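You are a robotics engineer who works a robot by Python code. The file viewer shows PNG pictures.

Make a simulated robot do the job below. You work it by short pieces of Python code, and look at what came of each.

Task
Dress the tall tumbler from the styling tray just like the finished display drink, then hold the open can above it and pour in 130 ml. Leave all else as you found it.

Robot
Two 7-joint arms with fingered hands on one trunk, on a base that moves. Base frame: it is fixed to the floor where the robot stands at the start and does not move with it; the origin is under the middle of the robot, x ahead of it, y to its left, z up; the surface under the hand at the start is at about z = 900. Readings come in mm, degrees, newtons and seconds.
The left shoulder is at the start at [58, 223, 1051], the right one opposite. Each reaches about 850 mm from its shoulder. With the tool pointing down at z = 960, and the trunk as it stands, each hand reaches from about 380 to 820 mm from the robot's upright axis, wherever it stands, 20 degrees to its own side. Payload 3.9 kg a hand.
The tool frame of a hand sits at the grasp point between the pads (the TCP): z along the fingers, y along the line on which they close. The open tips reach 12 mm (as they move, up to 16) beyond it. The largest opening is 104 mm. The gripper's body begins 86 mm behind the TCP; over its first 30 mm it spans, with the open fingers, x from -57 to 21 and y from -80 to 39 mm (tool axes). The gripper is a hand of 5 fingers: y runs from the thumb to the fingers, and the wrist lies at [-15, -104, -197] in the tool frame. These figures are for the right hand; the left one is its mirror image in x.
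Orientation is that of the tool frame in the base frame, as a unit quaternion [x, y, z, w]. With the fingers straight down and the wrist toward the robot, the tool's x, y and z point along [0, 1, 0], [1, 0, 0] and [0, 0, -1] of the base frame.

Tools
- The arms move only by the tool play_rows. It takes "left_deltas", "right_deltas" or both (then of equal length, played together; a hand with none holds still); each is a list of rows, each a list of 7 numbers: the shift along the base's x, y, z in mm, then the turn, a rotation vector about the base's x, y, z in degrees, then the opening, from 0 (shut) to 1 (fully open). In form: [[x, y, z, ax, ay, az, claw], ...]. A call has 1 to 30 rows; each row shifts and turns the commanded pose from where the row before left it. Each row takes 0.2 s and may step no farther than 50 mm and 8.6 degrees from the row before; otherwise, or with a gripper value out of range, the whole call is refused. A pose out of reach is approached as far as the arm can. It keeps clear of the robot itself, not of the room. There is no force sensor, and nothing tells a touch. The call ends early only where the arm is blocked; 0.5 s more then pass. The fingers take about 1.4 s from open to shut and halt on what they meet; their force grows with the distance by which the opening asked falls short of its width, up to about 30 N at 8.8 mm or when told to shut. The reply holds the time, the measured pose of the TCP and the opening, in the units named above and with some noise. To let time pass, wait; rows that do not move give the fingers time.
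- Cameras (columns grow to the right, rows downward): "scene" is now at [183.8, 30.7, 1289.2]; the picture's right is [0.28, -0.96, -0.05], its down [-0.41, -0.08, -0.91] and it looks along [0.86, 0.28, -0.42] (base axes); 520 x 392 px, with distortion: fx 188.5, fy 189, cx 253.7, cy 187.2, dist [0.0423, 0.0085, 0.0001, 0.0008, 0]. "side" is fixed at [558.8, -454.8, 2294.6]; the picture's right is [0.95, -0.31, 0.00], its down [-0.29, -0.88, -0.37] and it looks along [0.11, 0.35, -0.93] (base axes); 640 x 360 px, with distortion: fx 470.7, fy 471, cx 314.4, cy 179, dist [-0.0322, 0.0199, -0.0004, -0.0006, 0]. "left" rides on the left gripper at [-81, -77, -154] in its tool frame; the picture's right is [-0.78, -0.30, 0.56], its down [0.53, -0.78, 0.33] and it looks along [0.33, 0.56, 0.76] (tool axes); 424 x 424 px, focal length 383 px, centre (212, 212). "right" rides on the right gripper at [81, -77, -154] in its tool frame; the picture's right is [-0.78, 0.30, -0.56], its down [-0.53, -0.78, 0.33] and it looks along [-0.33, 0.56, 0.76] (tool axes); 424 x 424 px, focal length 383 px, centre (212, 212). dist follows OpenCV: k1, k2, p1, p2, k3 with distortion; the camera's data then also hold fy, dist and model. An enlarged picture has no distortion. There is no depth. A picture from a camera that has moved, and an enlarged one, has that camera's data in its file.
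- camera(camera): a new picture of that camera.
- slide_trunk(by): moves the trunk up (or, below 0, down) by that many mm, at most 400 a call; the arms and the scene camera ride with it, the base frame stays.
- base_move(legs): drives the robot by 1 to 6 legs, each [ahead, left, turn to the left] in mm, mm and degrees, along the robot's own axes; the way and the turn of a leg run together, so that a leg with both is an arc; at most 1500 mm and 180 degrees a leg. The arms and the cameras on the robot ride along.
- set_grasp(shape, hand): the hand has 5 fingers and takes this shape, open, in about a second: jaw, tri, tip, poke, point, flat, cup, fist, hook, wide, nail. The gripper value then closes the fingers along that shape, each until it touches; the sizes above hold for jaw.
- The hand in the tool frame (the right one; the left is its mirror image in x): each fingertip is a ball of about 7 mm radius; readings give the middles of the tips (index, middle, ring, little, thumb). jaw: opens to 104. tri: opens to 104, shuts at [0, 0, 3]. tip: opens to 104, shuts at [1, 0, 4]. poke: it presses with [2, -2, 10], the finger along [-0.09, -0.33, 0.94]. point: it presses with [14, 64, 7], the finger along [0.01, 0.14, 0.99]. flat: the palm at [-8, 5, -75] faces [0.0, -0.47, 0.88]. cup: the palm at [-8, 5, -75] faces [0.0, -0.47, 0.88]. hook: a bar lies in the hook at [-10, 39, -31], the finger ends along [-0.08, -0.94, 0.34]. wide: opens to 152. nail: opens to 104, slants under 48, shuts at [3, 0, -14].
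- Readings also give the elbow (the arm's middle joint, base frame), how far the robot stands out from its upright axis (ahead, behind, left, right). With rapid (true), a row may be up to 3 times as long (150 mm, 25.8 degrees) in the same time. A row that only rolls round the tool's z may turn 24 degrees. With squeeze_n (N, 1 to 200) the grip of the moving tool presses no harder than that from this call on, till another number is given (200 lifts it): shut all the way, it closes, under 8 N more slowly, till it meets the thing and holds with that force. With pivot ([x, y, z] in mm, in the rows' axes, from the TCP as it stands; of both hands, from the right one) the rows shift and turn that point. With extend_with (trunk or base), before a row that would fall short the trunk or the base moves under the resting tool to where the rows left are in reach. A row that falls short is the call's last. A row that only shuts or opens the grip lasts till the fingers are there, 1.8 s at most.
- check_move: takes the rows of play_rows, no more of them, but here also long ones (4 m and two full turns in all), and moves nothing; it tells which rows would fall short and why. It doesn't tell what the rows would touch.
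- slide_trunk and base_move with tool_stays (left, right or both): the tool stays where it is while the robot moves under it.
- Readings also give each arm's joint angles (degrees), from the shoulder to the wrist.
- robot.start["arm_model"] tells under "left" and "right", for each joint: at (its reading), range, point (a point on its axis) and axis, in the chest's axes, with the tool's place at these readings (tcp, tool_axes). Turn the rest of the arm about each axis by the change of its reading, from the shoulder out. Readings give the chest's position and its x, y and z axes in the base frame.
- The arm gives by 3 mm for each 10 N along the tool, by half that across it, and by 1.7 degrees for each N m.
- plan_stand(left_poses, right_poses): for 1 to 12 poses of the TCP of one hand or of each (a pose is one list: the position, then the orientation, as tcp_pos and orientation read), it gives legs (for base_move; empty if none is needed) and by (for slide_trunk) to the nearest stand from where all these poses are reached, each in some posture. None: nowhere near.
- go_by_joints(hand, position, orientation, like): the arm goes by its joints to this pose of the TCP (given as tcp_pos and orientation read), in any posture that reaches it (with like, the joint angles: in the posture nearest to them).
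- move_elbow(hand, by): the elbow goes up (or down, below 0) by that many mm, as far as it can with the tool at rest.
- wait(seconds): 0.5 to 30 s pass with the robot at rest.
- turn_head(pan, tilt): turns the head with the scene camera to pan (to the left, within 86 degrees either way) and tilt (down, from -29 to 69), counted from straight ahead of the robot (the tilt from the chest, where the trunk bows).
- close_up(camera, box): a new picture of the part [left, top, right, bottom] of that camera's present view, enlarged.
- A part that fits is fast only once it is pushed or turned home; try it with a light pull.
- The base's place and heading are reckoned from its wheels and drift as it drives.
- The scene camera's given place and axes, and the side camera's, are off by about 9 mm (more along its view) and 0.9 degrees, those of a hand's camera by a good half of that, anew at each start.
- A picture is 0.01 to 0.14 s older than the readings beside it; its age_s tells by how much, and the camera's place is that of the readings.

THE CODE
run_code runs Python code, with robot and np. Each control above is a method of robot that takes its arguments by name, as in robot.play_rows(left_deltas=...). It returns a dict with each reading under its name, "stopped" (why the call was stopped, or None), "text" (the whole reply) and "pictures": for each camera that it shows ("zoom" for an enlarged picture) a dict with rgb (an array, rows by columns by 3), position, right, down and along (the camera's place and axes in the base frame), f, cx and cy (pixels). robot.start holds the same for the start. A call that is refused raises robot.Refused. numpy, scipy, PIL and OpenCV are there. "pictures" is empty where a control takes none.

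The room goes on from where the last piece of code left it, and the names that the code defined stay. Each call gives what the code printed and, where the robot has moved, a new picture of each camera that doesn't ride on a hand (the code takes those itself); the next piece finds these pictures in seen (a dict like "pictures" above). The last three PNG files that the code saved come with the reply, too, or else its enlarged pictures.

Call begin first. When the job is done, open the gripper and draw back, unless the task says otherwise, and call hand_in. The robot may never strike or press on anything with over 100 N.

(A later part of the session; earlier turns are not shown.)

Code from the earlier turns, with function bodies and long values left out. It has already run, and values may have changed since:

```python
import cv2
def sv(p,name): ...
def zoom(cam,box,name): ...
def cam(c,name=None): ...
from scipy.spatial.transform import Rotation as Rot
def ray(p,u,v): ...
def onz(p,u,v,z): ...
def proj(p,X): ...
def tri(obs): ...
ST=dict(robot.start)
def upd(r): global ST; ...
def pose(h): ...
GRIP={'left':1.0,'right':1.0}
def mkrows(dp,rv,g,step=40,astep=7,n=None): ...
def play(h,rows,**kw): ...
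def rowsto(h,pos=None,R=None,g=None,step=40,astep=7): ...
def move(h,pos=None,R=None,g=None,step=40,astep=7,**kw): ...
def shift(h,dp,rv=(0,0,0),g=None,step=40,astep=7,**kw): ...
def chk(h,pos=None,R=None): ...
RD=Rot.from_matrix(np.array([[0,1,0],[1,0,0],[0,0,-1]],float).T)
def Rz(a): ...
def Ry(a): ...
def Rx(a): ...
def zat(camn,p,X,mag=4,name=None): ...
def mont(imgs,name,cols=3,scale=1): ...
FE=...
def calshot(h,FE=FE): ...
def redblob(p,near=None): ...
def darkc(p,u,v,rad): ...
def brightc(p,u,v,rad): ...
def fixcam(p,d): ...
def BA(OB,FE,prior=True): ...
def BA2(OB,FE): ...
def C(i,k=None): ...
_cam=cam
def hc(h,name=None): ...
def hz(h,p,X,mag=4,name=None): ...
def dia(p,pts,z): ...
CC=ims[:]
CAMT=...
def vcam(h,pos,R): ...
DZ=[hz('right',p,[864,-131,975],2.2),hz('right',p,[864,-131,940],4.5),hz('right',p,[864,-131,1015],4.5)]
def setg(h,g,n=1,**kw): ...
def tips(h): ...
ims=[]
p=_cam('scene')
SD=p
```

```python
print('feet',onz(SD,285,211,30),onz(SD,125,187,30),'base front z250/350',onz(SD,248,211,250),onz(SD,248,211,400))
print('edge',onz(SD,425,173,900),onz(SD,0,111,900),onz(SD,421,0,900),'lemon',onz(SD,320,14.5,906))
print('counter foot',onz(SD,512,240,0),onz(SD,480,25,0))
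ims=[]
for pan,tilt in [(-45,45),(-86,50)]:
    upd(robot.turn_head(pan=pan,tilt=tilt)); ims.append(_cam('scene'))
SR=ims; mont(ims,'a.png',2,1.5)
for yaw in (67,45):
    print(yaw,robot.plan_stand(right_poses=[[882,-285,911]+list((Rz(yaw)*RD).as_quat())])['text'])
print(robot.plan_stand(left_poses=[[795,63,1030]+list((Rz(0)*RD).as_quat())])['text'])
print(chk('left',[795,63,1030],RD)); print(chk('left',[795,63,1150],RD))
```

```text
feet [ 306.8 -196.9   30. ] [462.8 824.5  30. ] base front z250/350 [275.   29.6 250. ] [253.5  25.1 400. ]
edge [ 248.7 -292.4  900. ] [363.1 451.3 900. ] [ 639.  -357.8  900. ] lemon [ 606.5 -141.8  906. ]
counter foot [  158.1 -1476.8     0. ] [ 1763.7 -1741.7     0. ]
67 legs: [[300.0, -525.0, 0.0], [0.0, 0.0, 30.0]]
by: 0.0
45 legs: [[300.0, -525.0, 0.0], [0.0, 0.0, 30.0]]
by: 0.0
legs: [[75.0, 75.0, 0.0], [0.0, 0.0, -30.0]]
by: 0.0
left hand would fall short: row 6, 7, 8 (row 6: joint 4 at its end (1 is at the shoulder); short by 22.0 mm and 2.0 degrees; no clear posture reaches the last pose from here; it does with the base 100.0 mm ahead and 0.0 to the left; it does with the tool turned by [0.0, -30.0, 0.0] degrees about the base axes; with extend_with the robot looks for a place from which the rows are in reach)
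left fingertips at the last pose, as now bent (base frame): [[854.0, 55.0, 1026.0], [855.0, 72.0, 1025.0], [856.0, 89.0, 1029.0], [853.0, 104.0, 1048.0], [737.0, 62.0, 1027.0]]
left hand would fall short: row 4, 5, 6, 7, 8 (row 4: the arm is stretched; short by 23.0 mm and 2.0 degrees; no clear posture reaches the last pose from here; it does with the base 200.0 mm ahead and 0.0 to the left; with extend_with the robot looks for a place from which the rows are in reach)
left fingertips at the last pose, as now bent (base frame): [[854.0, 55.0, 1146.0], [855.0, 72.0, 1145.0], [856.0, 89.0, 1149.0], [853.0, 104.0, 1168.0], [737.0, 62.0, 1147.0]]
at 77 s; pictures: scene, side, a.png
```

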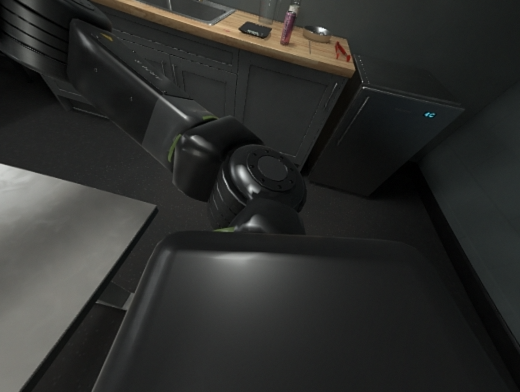

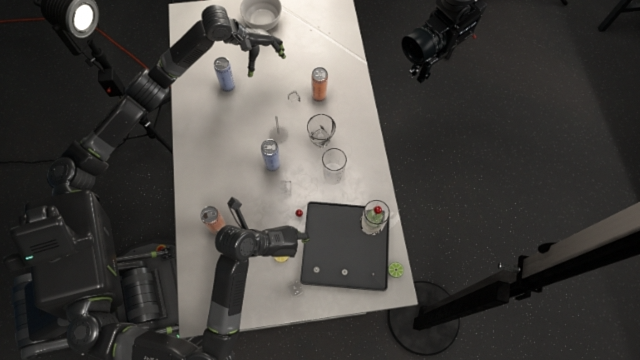

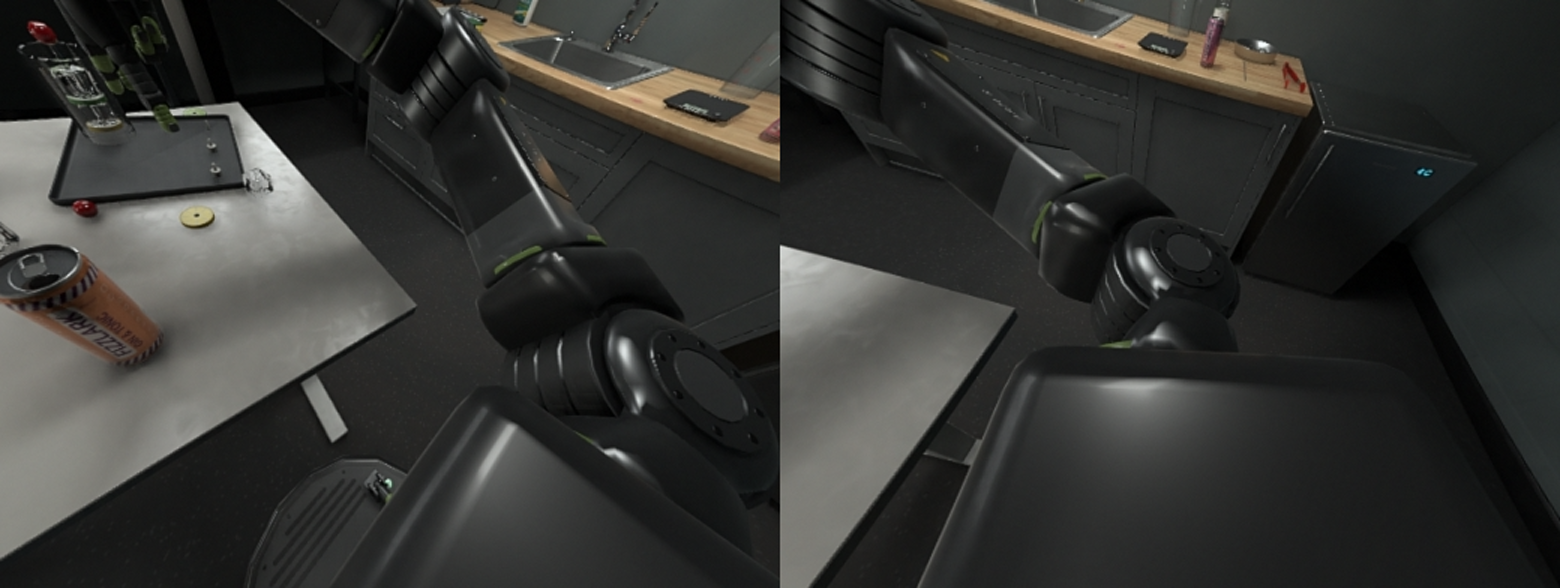

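```python
upd(robot.turn_head(pan=10,tilt=20))
def settle(t=0.5): return upd(robot.wait(seconds=t))
def goto(h,pos,R=None,g=None,tol=0.5,n=3,step=40,astep=7,**kw):
    pos=np.array(pos,float)
    if R is None: R=pose(h)[1]
    for i in range(n):
        r=play(h,rowsto(h,pos,R,g,step,astep),**kw)
        if r.get('stopped'): break
        settle(); p,Rm=pose(h); a=np.degrees((Rm*R.inv()).magnitude())
        if np.linalg.norm(p-pos)<tol and a<0.4: break
    p,Rm=pose(h); print(h,'at',p,'err',p-pos,'ang',round(np.degrees((Rm*R.inv()).magnitude()),2),'w',ST[h+'_grip_width'],'it',i+1)
    return r
upd(robot.set_grasp(shape='tri',hand='left')); GRIP['left']=1
ROD=np.array([675.8,250.4,1020])
move('left',[672,250,1110],RD,g=0.3)
goto('left',[673.5,250.4,1050],RD,g=0.3)
for i in range(4):
    settle(); print(pose('left')[0],ST['left_orientation'],ST['left_grip_width'])
print(ST['left_fingertips'],ST['left_joint angles'])
p=hc('left'); z=hz('left',p,[675,250,1030],3); mont([p,z],'a.png',2,1.3)
print(proj(z,ROD))
```

```text
left at [ 670.9  246.3 1110.9] err [-1.1 -3.7  0.9] ang 0.47 w 33.7
left at [ 674.8  250.1 1050.4] err [ 1.3 -0.3  0.4] ang 0.16 w 33.7 it 3
[ 674.8  250.  1050.4] [0.708, 0.706, 0.0, 0.0] 33.7
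[ 674.8  250.  1050.4] [0.708, 0.706, 0.0, 0.0] 33.7
[ 674.8  250.  1050.4] [0.708, 0.706, 0.0, 0.0] 33.7
[ 674.8  250.  1050.4] [0.708, 0.706, 0.0, 0.0] 33.7
[[-8.6, 23.1, 3.2], [9.6, 21.7, 3.0], [25.0, -7.4, -55.4], [36.0, -9.1, -61.7], [0.7, -23.4, 2.8]] [101.2, 30.7, -51.4, 66.8, 55.5, -93.3, 24.5]
[237.4 218.5]
at 87 s; pictures: scene, side, a.png
```

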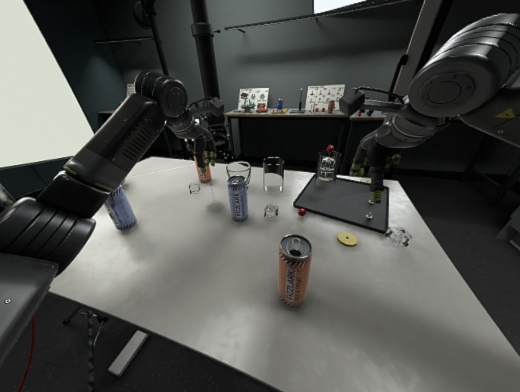

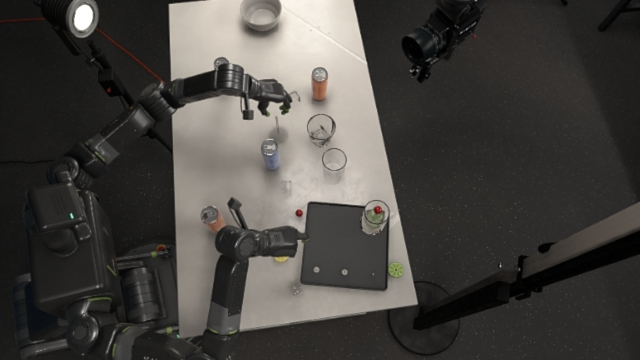

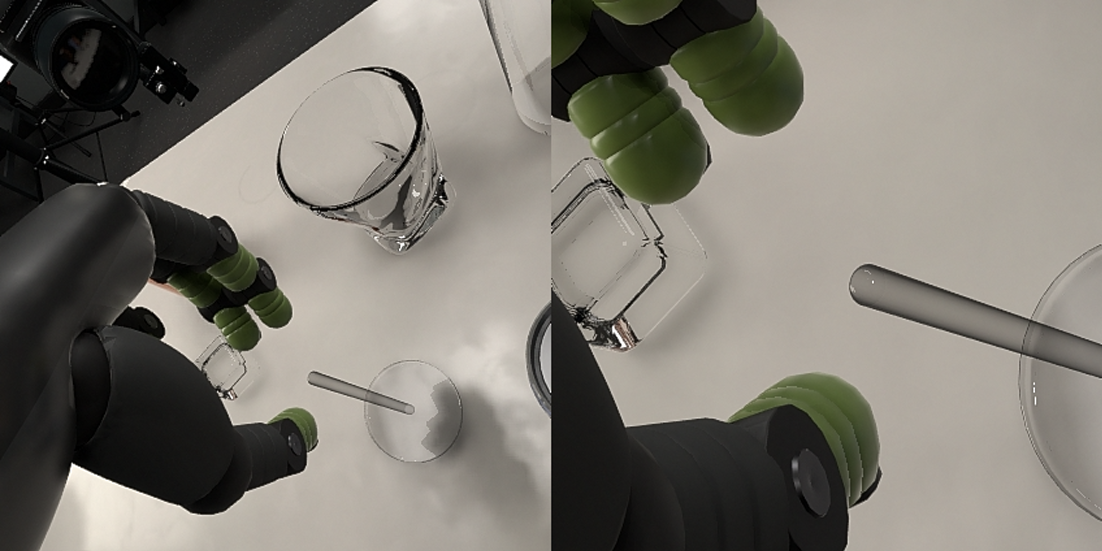

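```python
def wtips(h):
    p,R=pose(h); return p+R.apply(tips(h))
def overlay(p,pts,rad=None,col=(255,0,0)):
    im=np.ascontiguousarray(np.asarray(p['rgb']).astype(np.uint8)).copy()
    for X in np.atleast_2d(pts):
        u,v=proj(p,X); d=np.dot(np.array(X)-p['position'],p['along'])
        if rad: cv2.circle(im,(int(round(u)),int(round(v))),int(round(rad*p['f']/d)),col,1)
        cv2.drawMarker(im,(int(round(u)),int(round(v))),col,cv2.MARKER_CROSS,7,1)
    return im
print('rod',tri([(C(6,'rodtop'),209,227),(CC[2],283,183),(z,(868-551)/1.3,285/1.3)]))
print('base',tri([(C(6,'stand'),221,226),(CC[2],411,370),(p,409/1.3,409/1.3)]))
pr=hc('right')
mont([overlay(z,wtips('left')[[0,1,4]],7)],'a.png',1,1.5)
```

```text
rod (array([ 675.5,  250.1, 1019.2]), [0.9, 0.9, 0.4])
base (array([676.1, 250.7, 903.9]), [0.5, 0.9, 0.4])
at 87 s; pictures: a.png
```

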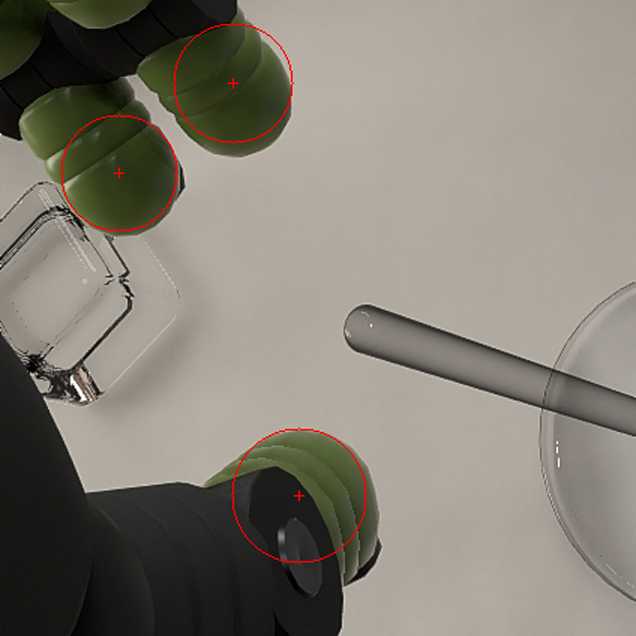

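```python
ROD=np.array([675.7,250.3,1022])
move('left',[675,250,1075],RD)
upd(robot.set_grasp(shape='tip',hand='left')); GRIP['left']=1
setg('left',0.22)
goto('left',[675.7,250.3,1045],RD,n=2)
goto('left',[675.7,250.3,1010],RD,step=12,n=3)
print(ST['left_fingertips'])
p=hc('left'); z=hz('left',p,[675,250,1005],4)
ps=_cam('scene'); zs=zat('scene',ps,[675,250,1000],6)
mont([overlay(z,wtips('left')[[0,4]],7),zs],'a.png',2,1.3)
print(proj(z,ROD-[0,0,3]))
```

```text
left at [ 673.8  251.6 1072.6] err [-1.2  1.6 -2.4] ang 0.32 w 33.7
left at [ 675.6  250.3 1044.2] err [-0.1  0.  -0.8] ang 0.14 w 20.1 it 2
left at [ 675.9  250.2 1010.3] err [ 0.2 -0.1  0.3] ang 0.36 w 20.1 it 2
[[0.4, 18.0, 4.4], [9.7, -3.1, -46.5], [25.0, -7.4, -55.4], [36.2, -7.7, -61.7], [0.0, -20.5, 3.3]]
[141.9 187.6]
at 95 s; pictures: scene, side, a.png
```

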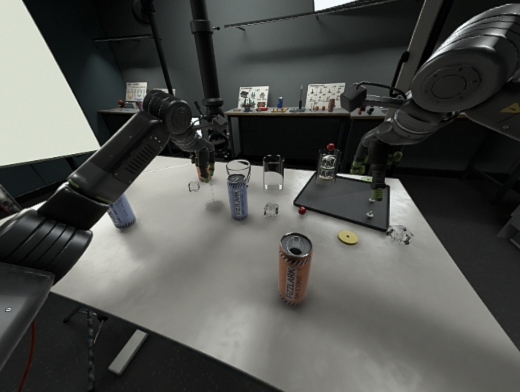

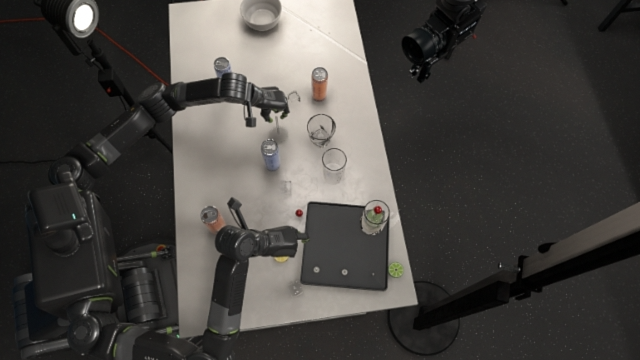

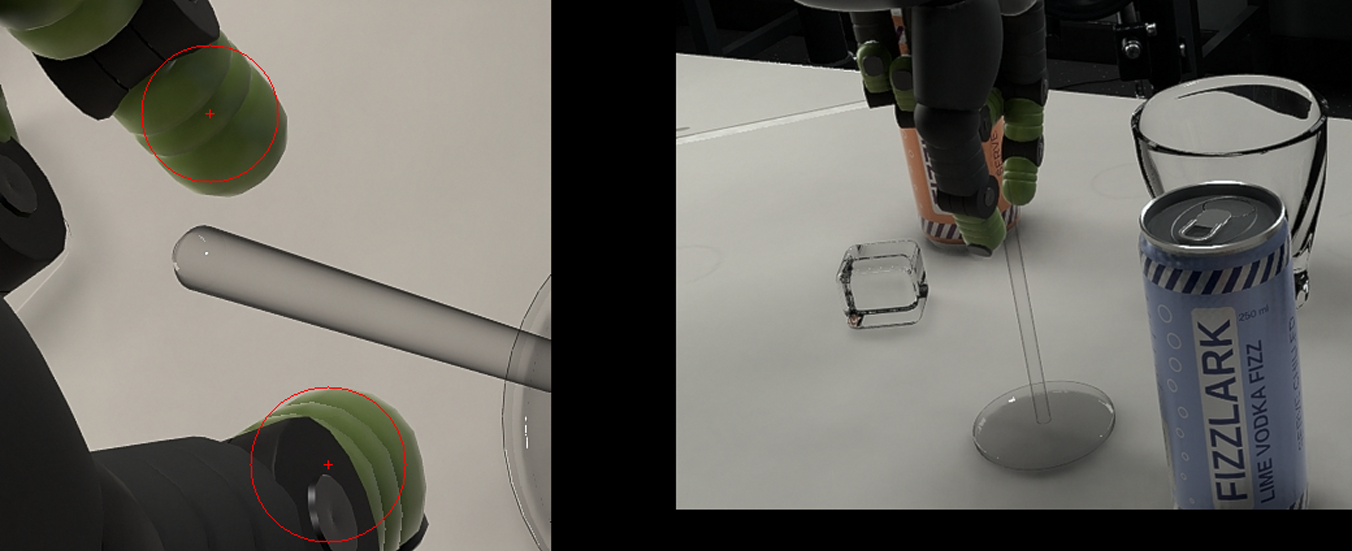

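```python
r=setg('left',0.0,squeeze_n=4); settle(1.0)
print(ST['left_grip_width'],ST['left_fingertips'])
p=hc('left'); z=hz('left',p,[675,250,1005],4)
ps=_cam('scene'); zs=zat('scene',ps,[675,250,960],6)
mont([overlay(z,wtips('left')[[0,4]],7),zs,p],'a.png',3,1.1)
```

```text
0.0 [[-1.8, 7.5, 4.4], [9.7, -2.7, -54.6], [25.5, -5.9, -61.3], [37.1, -7.1, -67.1], [0.3, -9.1, 4.6]]
at 98 s; pictures: scene, side, a.png
```

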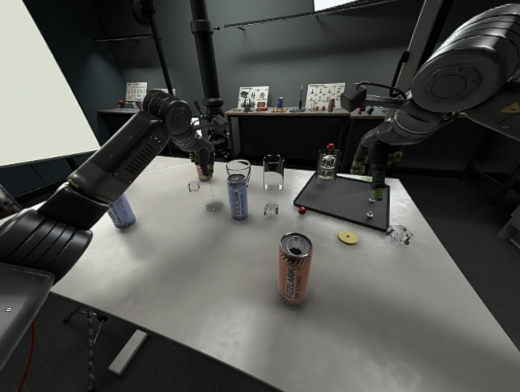

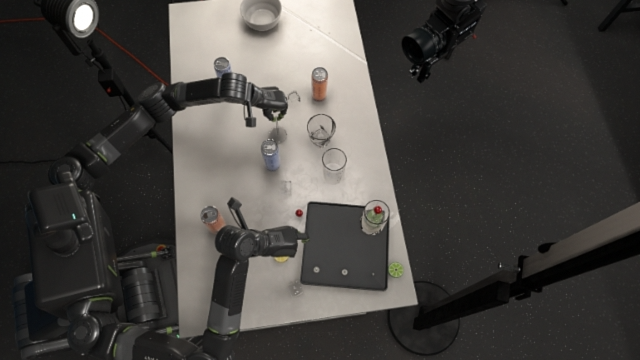

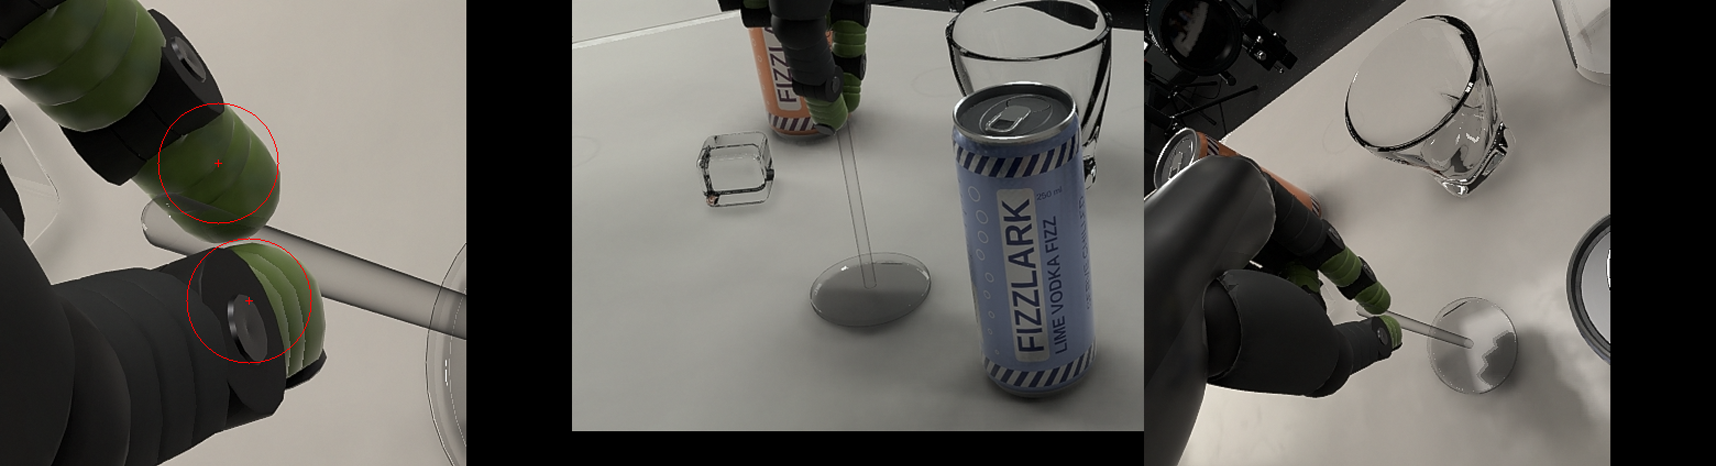

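```python
move('right',[600,-330,1150],Ry(-20)*RD)
j=ST['right_joint angles']; print(j)
like=j[:4]+[j[4]+180,-j[5],j[6]+180]
try:
    r=upd(robot.go_by_joints(hand='right',position=[600,-330,1150],orientation=[float(x) for x in (Ry(-20)*RD).as_quat()],like=like))
    print(r['text'])
except robot.Refused as e: print('refused',e)
```

```text
right at [ 596.7 -328.7 1152.3] err [-3.3  1.3  2.3] ang 0.29 w 101.4
[113.8, 56.4, -61.0, 92.7, -112.6, 82.6, -148.2]
t: 105.6
left_tcp_pos: [676.5, 249.7, 1009.3]
left_orientation: [0.705, 0.709, -0.001, -0.002]
left_grip_width: 0.0
left_shape: tip
left_fingertips: [[-1.9, 8.6, 5.7], [9.7, -2.7, -54.6], [25.5, -5.9, -61.3], [37.1, -7.1, -67.1], [-1.2, -9.1, 2.5]]
left_joint angles: [98.0, 32.9, -53.6, 70.6, 55.8, -90.4, 27.5]
left_elbow: [341.6, 388.1, 1054.5]
right_tcp_pos: [600.1, -328.8, 1149.6]
right_orientation: [0.697, 0.696, 0.122, 0.122]
right_grip_width: 101.4
right_shape: tri
right_fingertips: [[8.3, 55.3, 4.5], [-8.6, 58.7, 3.5], [-24.8, -7.3, -55.1], [-35.6, -8.4, -61.8], [0.5, -59.7, 1.9]]
right_joint angles: [112.9, 55.9, -60.1, 92.4, 66.5, -82.8, 31.5]
right_elbow: [248.6, -484.7, 1102.1]
trunk travel left (down, up): [-175.0, 216.0]
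robot x, y, heading: [4.1, 1.1, 0.0]
stands out: [719.0, 424.0, 466.0, 561.0]
chest position: [22.9, -0.8, 1055.0]
chest axes: [[0.9851, 0.0001, -0.172], [0.0, 1.0, 0.0005], [0.172, -0.0005, 0.9851]]
head pan, tilt: [10.0, 20.1]
at 106 s; pictures: scene, side
```

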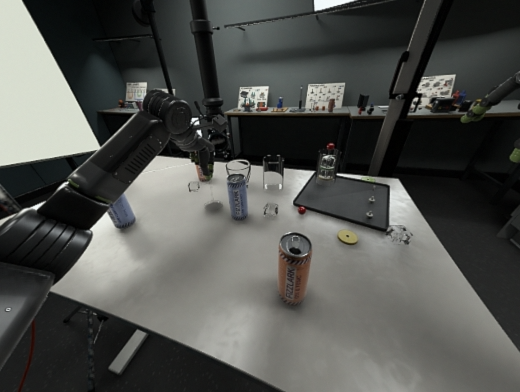

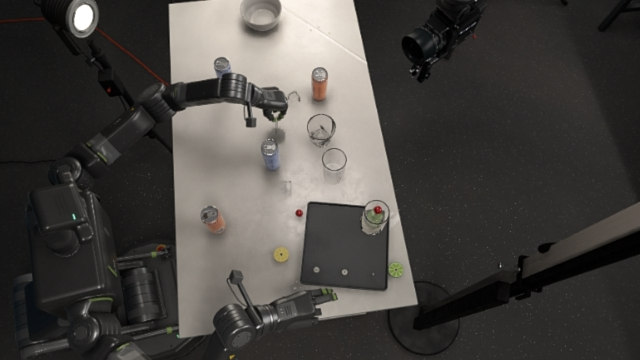

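```python
def viewpose(h,X,campos,uv=None,Rnat=None):
    # tool pose that puts the camera at campos and X at pixel uv, nearest to Rnat
    if uv is None: uv=(130,200) if h=='right' else (294,200)
    o,A=CAMT[h]; dt=A.T@np.array([(uv[0]-212)/383,(uv[1]-212)/383,1]); dt/=np.linalg.norm(dt)
    dw=np.array(X,float)-campos; dw/=np.linalg.norm(dw)
    a=Rnat.apply(dt); ax=np.cross(a,dw); ang=np.arctan2(np.linalg.norm(ax),a@dw)
    R=Rot.from_rotvec(ax/np.linalg.norm(ax)*ang)*Rnat
    return np.array(campos)-R.apply(o),R
pos,R=viewpose('right',[676,250,1005],np.array([520,-50,1180]),Rnat=Rz(60)*Ry(-20)*RD)
print(pos,R.as_matrix().T.round(2).tolist()); print(chk('right',pos,R))
print('wrist',pos+R.apply([-15,-104,-197]))
```

```text
[ 640.7   61.9 1084.6] [[-0.93, 0.35, 0.07], [0.33, 0.78, 0.53], [0.13, 0.52, -0.85]]
every row is in reach
right fingertips at the last pose, as now bent (base frame): [[651.0, 109.0, 1112.0], [668.0, 106.0, 1113.0], [655.0, 18.0, 1126.0], [663.0, 9.0, 1130.0], [621.0, 15.0, 1052.0]]
wrist [ 595.3 -126.8 1194.9]
at 106 s; pictures: scene, side
```

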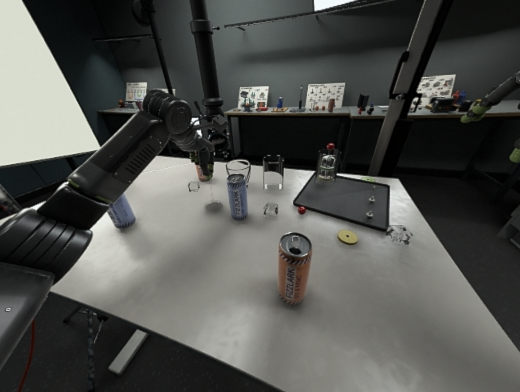

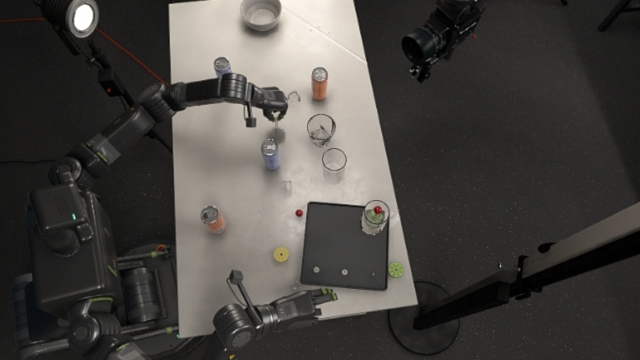

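```python
move('right',pos+[-10,-20,15],R); settle()
pr=hc('right'); zr=hz('right',pr,[676,250,1003],6)
p=hc('left'); z=hz('left',p,[675,250,1005],4)
ps=_cam('scene'); zs=zat('scene',ps,[675,250,1000],6)
print(pose('left')[0],ST['left_fingertips'])
mont([pr,overlay(zr,wtips('left')[[0,4]],7),overlay(z,wtips('left')[[0,4]],7),zs],'a.png',2,1.3)
```

```text
right at [ 629.   40. 1100.] err [-1.7 -1.9  0.4] ang 0.26 w 101.4
[ 677.7  250.4 1011. ] [[-1.9, 8.6, 5.7], [9.7, -2.7, -54.6], [25.5, -5.9, -61.3], [37.1, -7.1, -67.1], [0.1, -8.6, 2.4]]
at 109 s; pictures: scene, side, a.png
```

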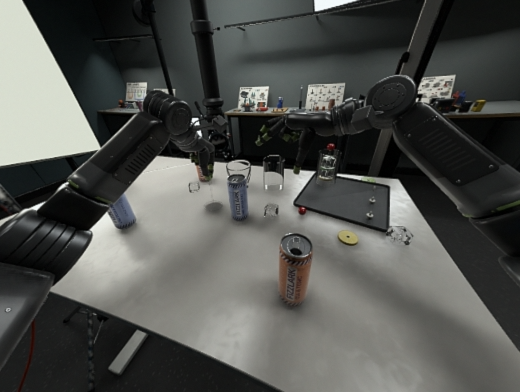

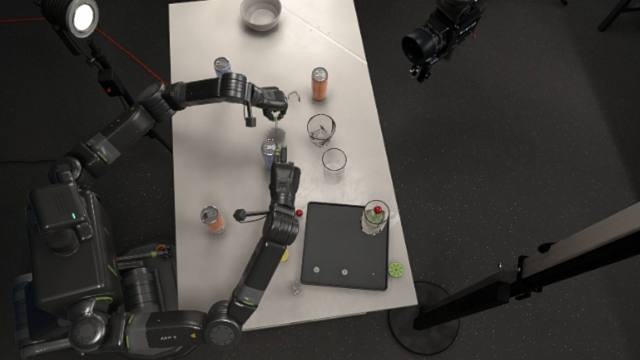

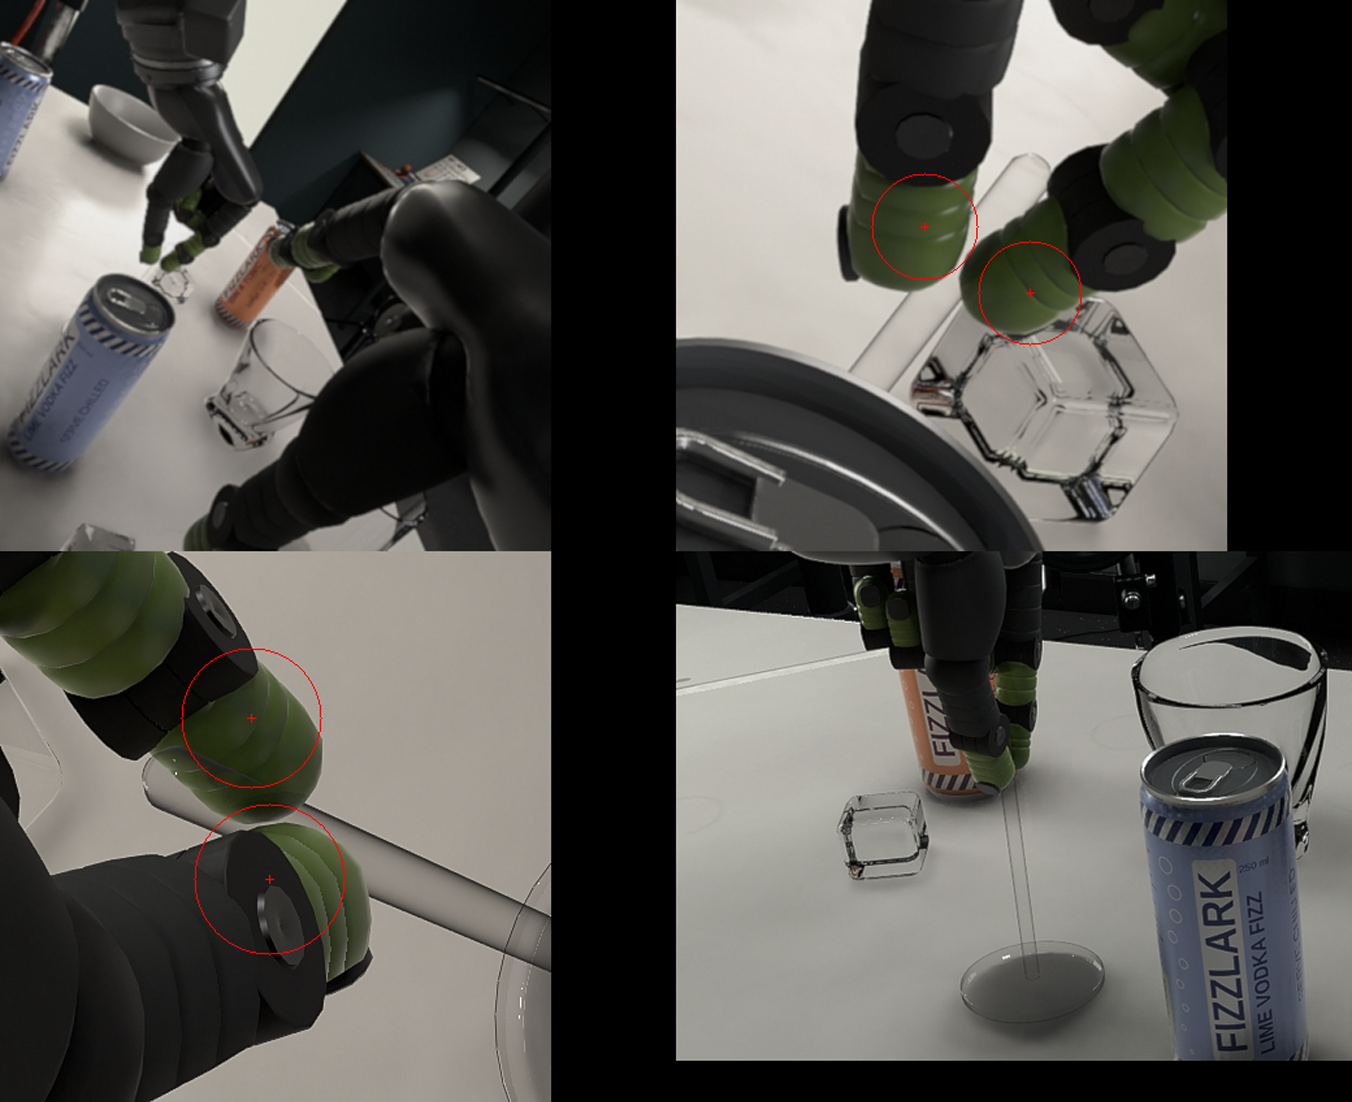

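```python
X,e=tri([(zr,270,135),(z,133,181)]); pp,RR=pose('left'); print(X,e,'tool',RR.inv().apply(X-pp))
mont([hz('left',p,[676,251,903],4)],'b.png')
shift('left',[0,0,8],step=4); settle(1)
p=hc('left'); z=hz('left',p,[675,250,1012],4)
ps=_cam('scene'); zs=zat('scene',ps,[675,250,1000],6)
print(ST['left_fingertips'])
mont([p,z,zs],'a.png',3,1.1)
```

```text
[ 676.6  249.9 1021.1] [0.6, 0.6] tool [ -0.5  -1.1 -10.1]
left at [ 677.1  251.7 1016.9] w 0.0
[[-1.9, 8.6, 5.7], [9.7, -2.7, -54.6], [25.5, -5.9, -61.3], [37.1, -7.1, -67.1], [0.1, -8.6, 2.4]]
at 111 s; pictures: scene, side, b.png, a.png
```

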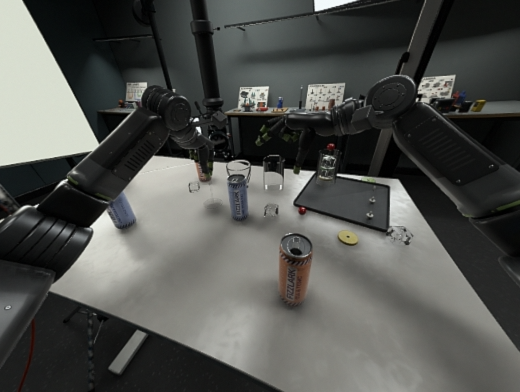

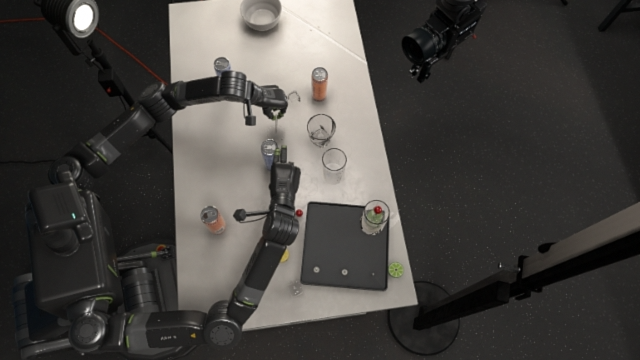

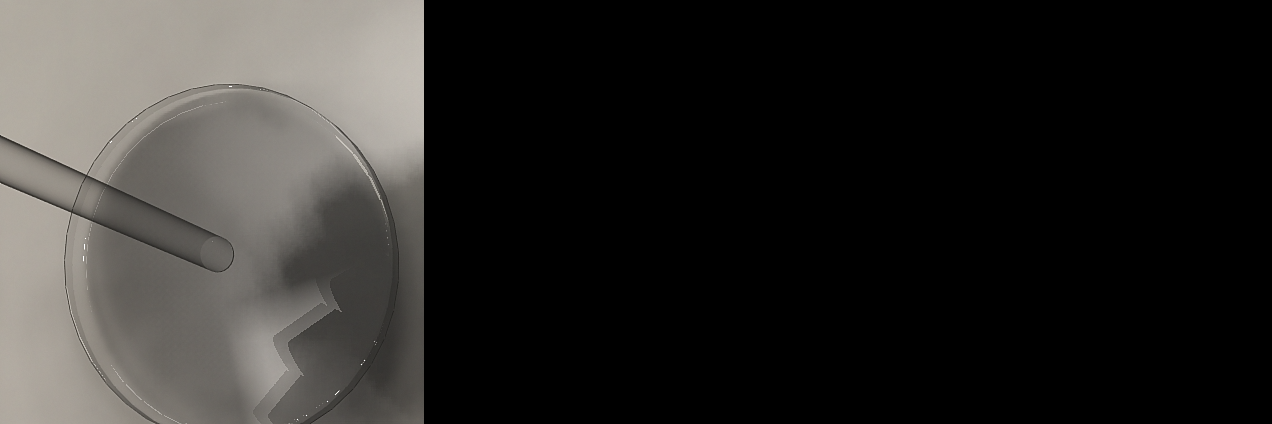

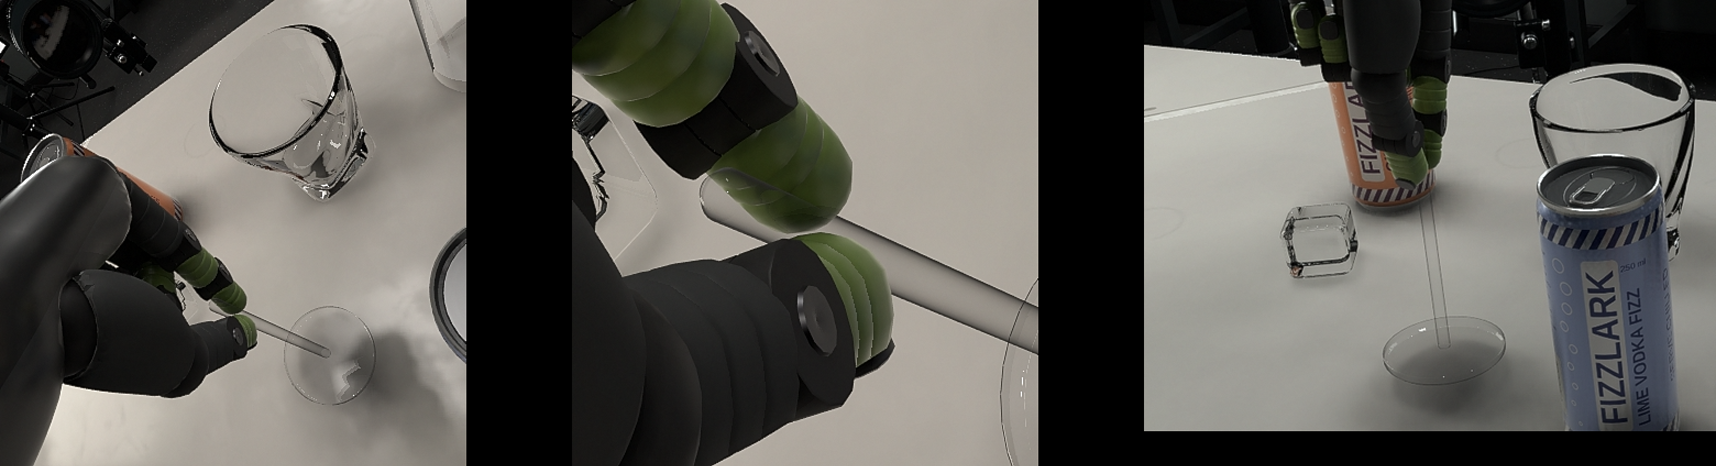

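```python
move('right',[620,-230,1120],Rz(40)*Ry(-15)*RD,step=30,astep=5)
move('left',[677,251,1060],step=12)
move('left',[540,251,1065],step=18)
p=hc('left','a.png')
```

```text
right at [ 622.5 -230.7 1120.9] err [ 2.5 -0.7  0.9] ang 0.18 w 101.4
left at [ 677.8  249.8 1058.3] err [ 0.8 -1.2 -1.7] ang None w 0.0
left at [ 537.7  253.5 1067.6] err [-2.3  2.5  2.6] ang None w 0.0
at 117 s; pictures: scene, side, a.png
```

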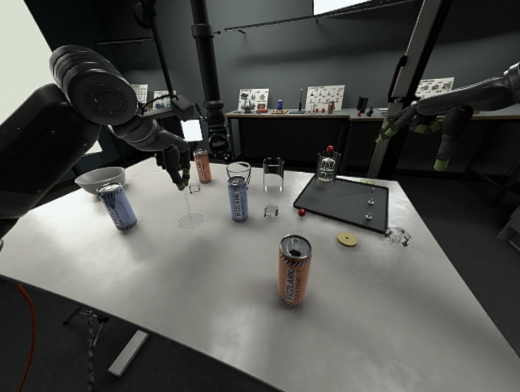

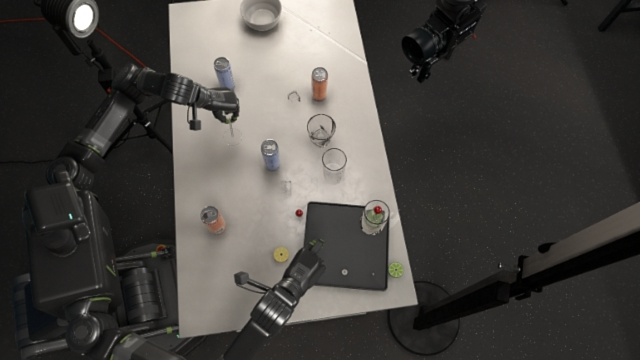

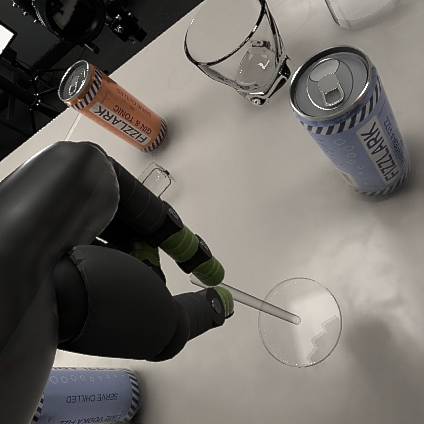

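```python
print(chk('left',[545,-10,1065],Rz(-20)*RD))
move('left',[545,-10,1065],Rz(-20)*RD,step=18)
goto('left',[545,-10,1018],Rz(-20)*RD,step=10,n=2)
p=hc('left'); pr=hc('right'); ps=_cam('scene'); zs=zat('scene',ps,[545,-10,960],3)
mont([p,pr,zs],'a.png',3,1.1)
pp,RR=pose('left'); b=onz(p,296,320,pp[2]-106); print('base est',b)
```

```text
every row is in reach
left fingertips at the last pose, as now bent (base frame): [[553.0, -14.0, 1059.0], [547.0, -1.0, 1119.0], [549.0, 15.0, 1126.0], [553.0, 26.0, 1132.0], [538.0, -8.0, 1061.0]]
left at [ 545.7  -12.6 1063.4] err [ 0.7 -2.6 -1.6] ang 0.57 w 0.0
left at [ 545.1  -10.3 1019.1] err [ 0.1 -0.3  1.1] ang 0.12 w 0.0 it 2
base est [538.6  -6.8 913.1]
at 124 s; pictures: scene, side, a.png
```

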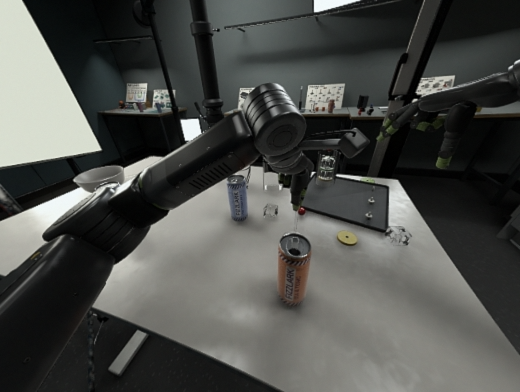

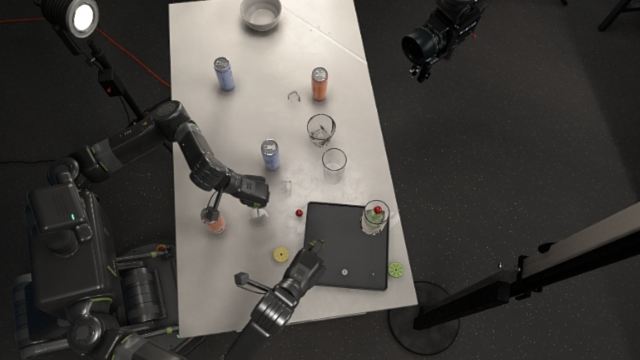

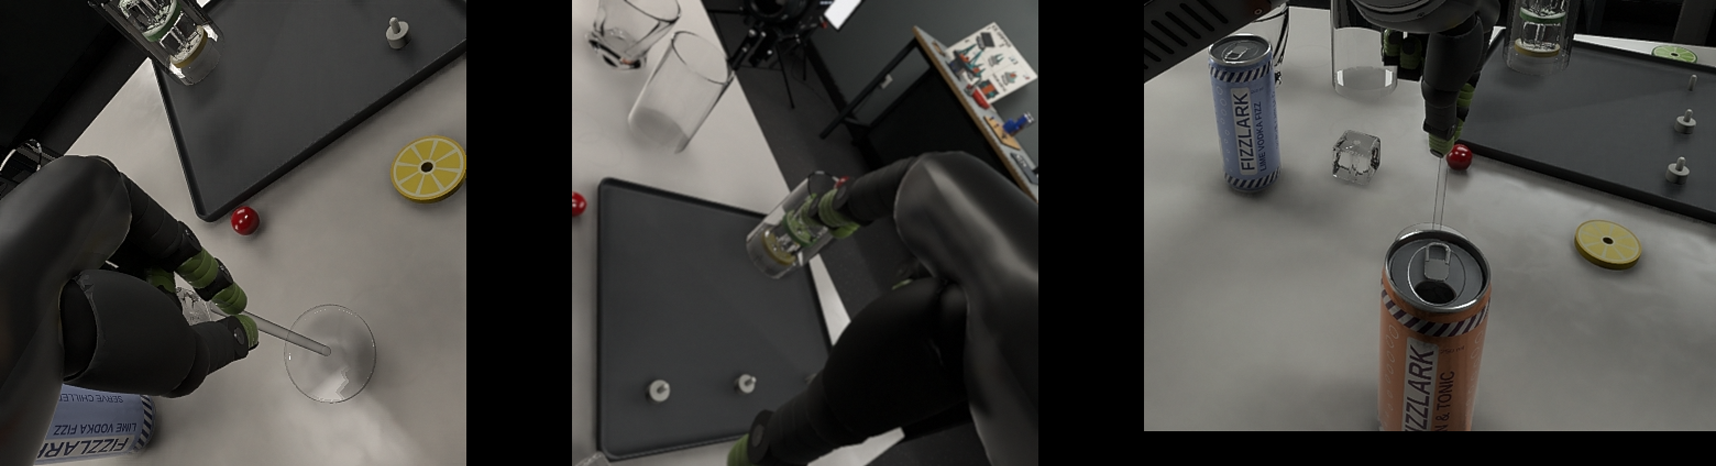

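```python
Rs=Rot.from_rotvec(np.radians([-1.9,-3.5,0]))*Rz(-20)*RD
goto('left',[545,-10,1016],Rs,step=5,astep=2,n=1)
goto('left',[545,-10,1009.5],Rs,step=3,n=2)
a=hc('left')
setg('left',0.25); settle()
b=hc('left'); mont([a,b,hz('left',b,[545,-10,1010],4)],'a.png',3,1.1)
```

```text
left at [ 543.1   -9.9 1014.6] err [-1.9  0.1 -1.4] ang 0.13 w 0.0 it 1
left at [ 545.8  -10.8 1008.5] err [ 0.8 -0.8 -1. ] ang 0.18 w 0.0 it 2
at 131 s; pictures: scene, side, a.png
```

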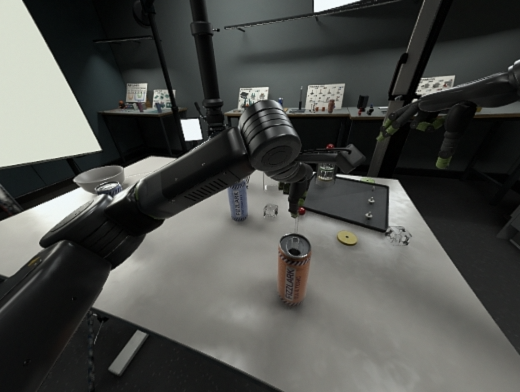

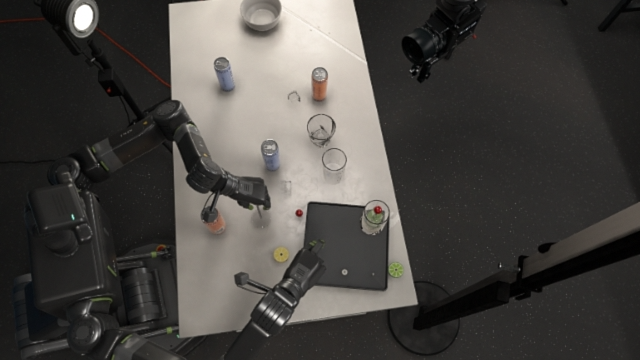

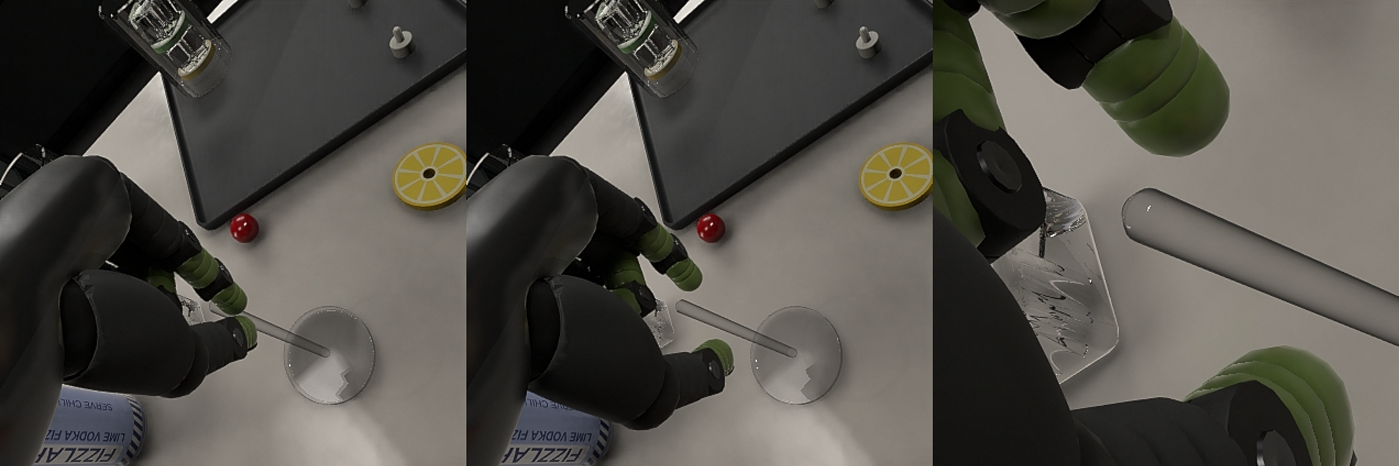

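```python
RT0=hz('left',b,[545,-10,1010],4)
shift('left',[0,0,80],step=15)
move('left',[570,150,1120],Rz(-50)*Ry(-10)*RD)
upd(robot.set_grasp(shape='fist',hand='left')); GRIP['left']=1
pos,R=viewpose('left',[560,-60,970],np.array([570,310,1170]),uv=(280,200),Rnat=Rz(-100)*Ry(-20)*RD)
print(pos,R.as_matrix().T.round(2).tolist(),'wrist',pos+R.apply([15,-104,-197])); print(chk('left',pos,R))
LOBS=(pos,R)
```

```text
left at [ 543.1  -11.8 1088.5] w 28.1
left at [ 570.4  151.  1123.1] err [0.4 1.  3.1] ang 0.2 w 28.1
[ 617.4  153.3 1073. ] [[0.97, -0.22, 0.0], [-0.19, -0.85, 0.49], [-0.11, -0.47, -0.87]] wrist [ 673.5  332.1 1194.5]
left hand would fall short: row 7 (row 7: the arm is stretched; short by 4.0 mm and 3.0 degrees; no clear posture reaches the last pose from here; it does with the base 100.0 mm ahead and 0.0 to the left; it does with the tool turned by [17.0, -23.0, 10.0] degrees about the base axes; with extend_with the robot looks for a place from which the rows are in reach)
left fingertips at the last pose, as now bent (base frame): [[620.0, 185.0, 1115.0], [636.0, 183.0, 1116.0], [652.0, 183.0, 1117.0], [664.0, 183.0, 1120.0], [597.0, 149.0, 1098.0]]
at 135 s; pictures: scene, side, 337_zoom.png
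```

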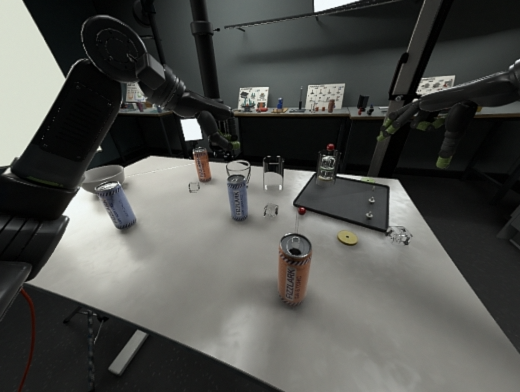

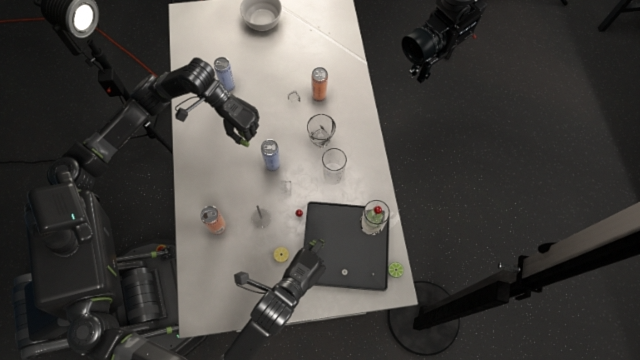

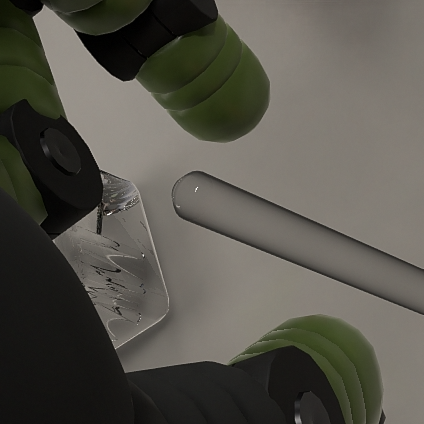

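```python
pos,R=viewpose('left',[560,-60,970],np.array([530,310,1170]),uv=(290,190),Rnat=Rx(-30)*Rz(-55)*Ry(-20)*RD)
print(pos,R.as_matrix().T.round(2).tolist(),'wrist',pos+R.apply([15,-104,-197])); t=chk('left',pos,R); print(t)
if t.startswith('every'):
    LOBS=(pos,R); move('left',pos,R)
    move('right',[571,-141,1060],RD,g=0.6)
    goto('right',[571,-141,960],RD,g=0.6,step=20,n=2)
    pl=hc('left'); pr=hc('right')
    zr=hz('right',pr,FE['lemon'],3); zl=hz('left',pl,FE['lemon']+[0,0,20],5)
    mont([pl,pr,zl,zr],'a.png',2,1.2)
    print(ST['right_fingertips'],ST['right_joint angles'])
```

```text
[ 583.8  174.3 1047.9] [[0.87, 0.16, -0.46], [0.38, -0.81, 0.44], [-0.3, -0.56, -0.77]] wrist [ 616.6  371.5 1147.4]
every row is in reach
left fingertips at the last pose, as now bent (base frame): [[594.0, 208.0, 1088.0], [608.0, 212.0, 1080.0], [621.0, 218.0, 1075.0], [632.0, 223.0, 1072.0], [581.0, 164.0, 1079.0]]
left at [ 584.7  174.  1045. ] err [ 0.9 -0.3 -2.9] ang 0.16 w 0.1
right at [ 573.1 -140.7 1058.4] err [ 2.1  0.3 -1.6] ang 0.27 w 61.9
right at [ 571.8 -141.5  958.9] err [ 0.8 -0.5 -1.1] ang 0.24 w 61.9 it 2
[[8.4, 38.2, 4.1], [-8.3, 39.3, 4.8], [-24.8, -7.3, -55.1], [-36.2, -7.8, -60.4], [-0.1, -39.9, 3.0]] [102.3, 38.3, -73.6, 102.7, 62.9, -89.7, 60.4]
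at 143 s; pictures: scene, side, a.png
```

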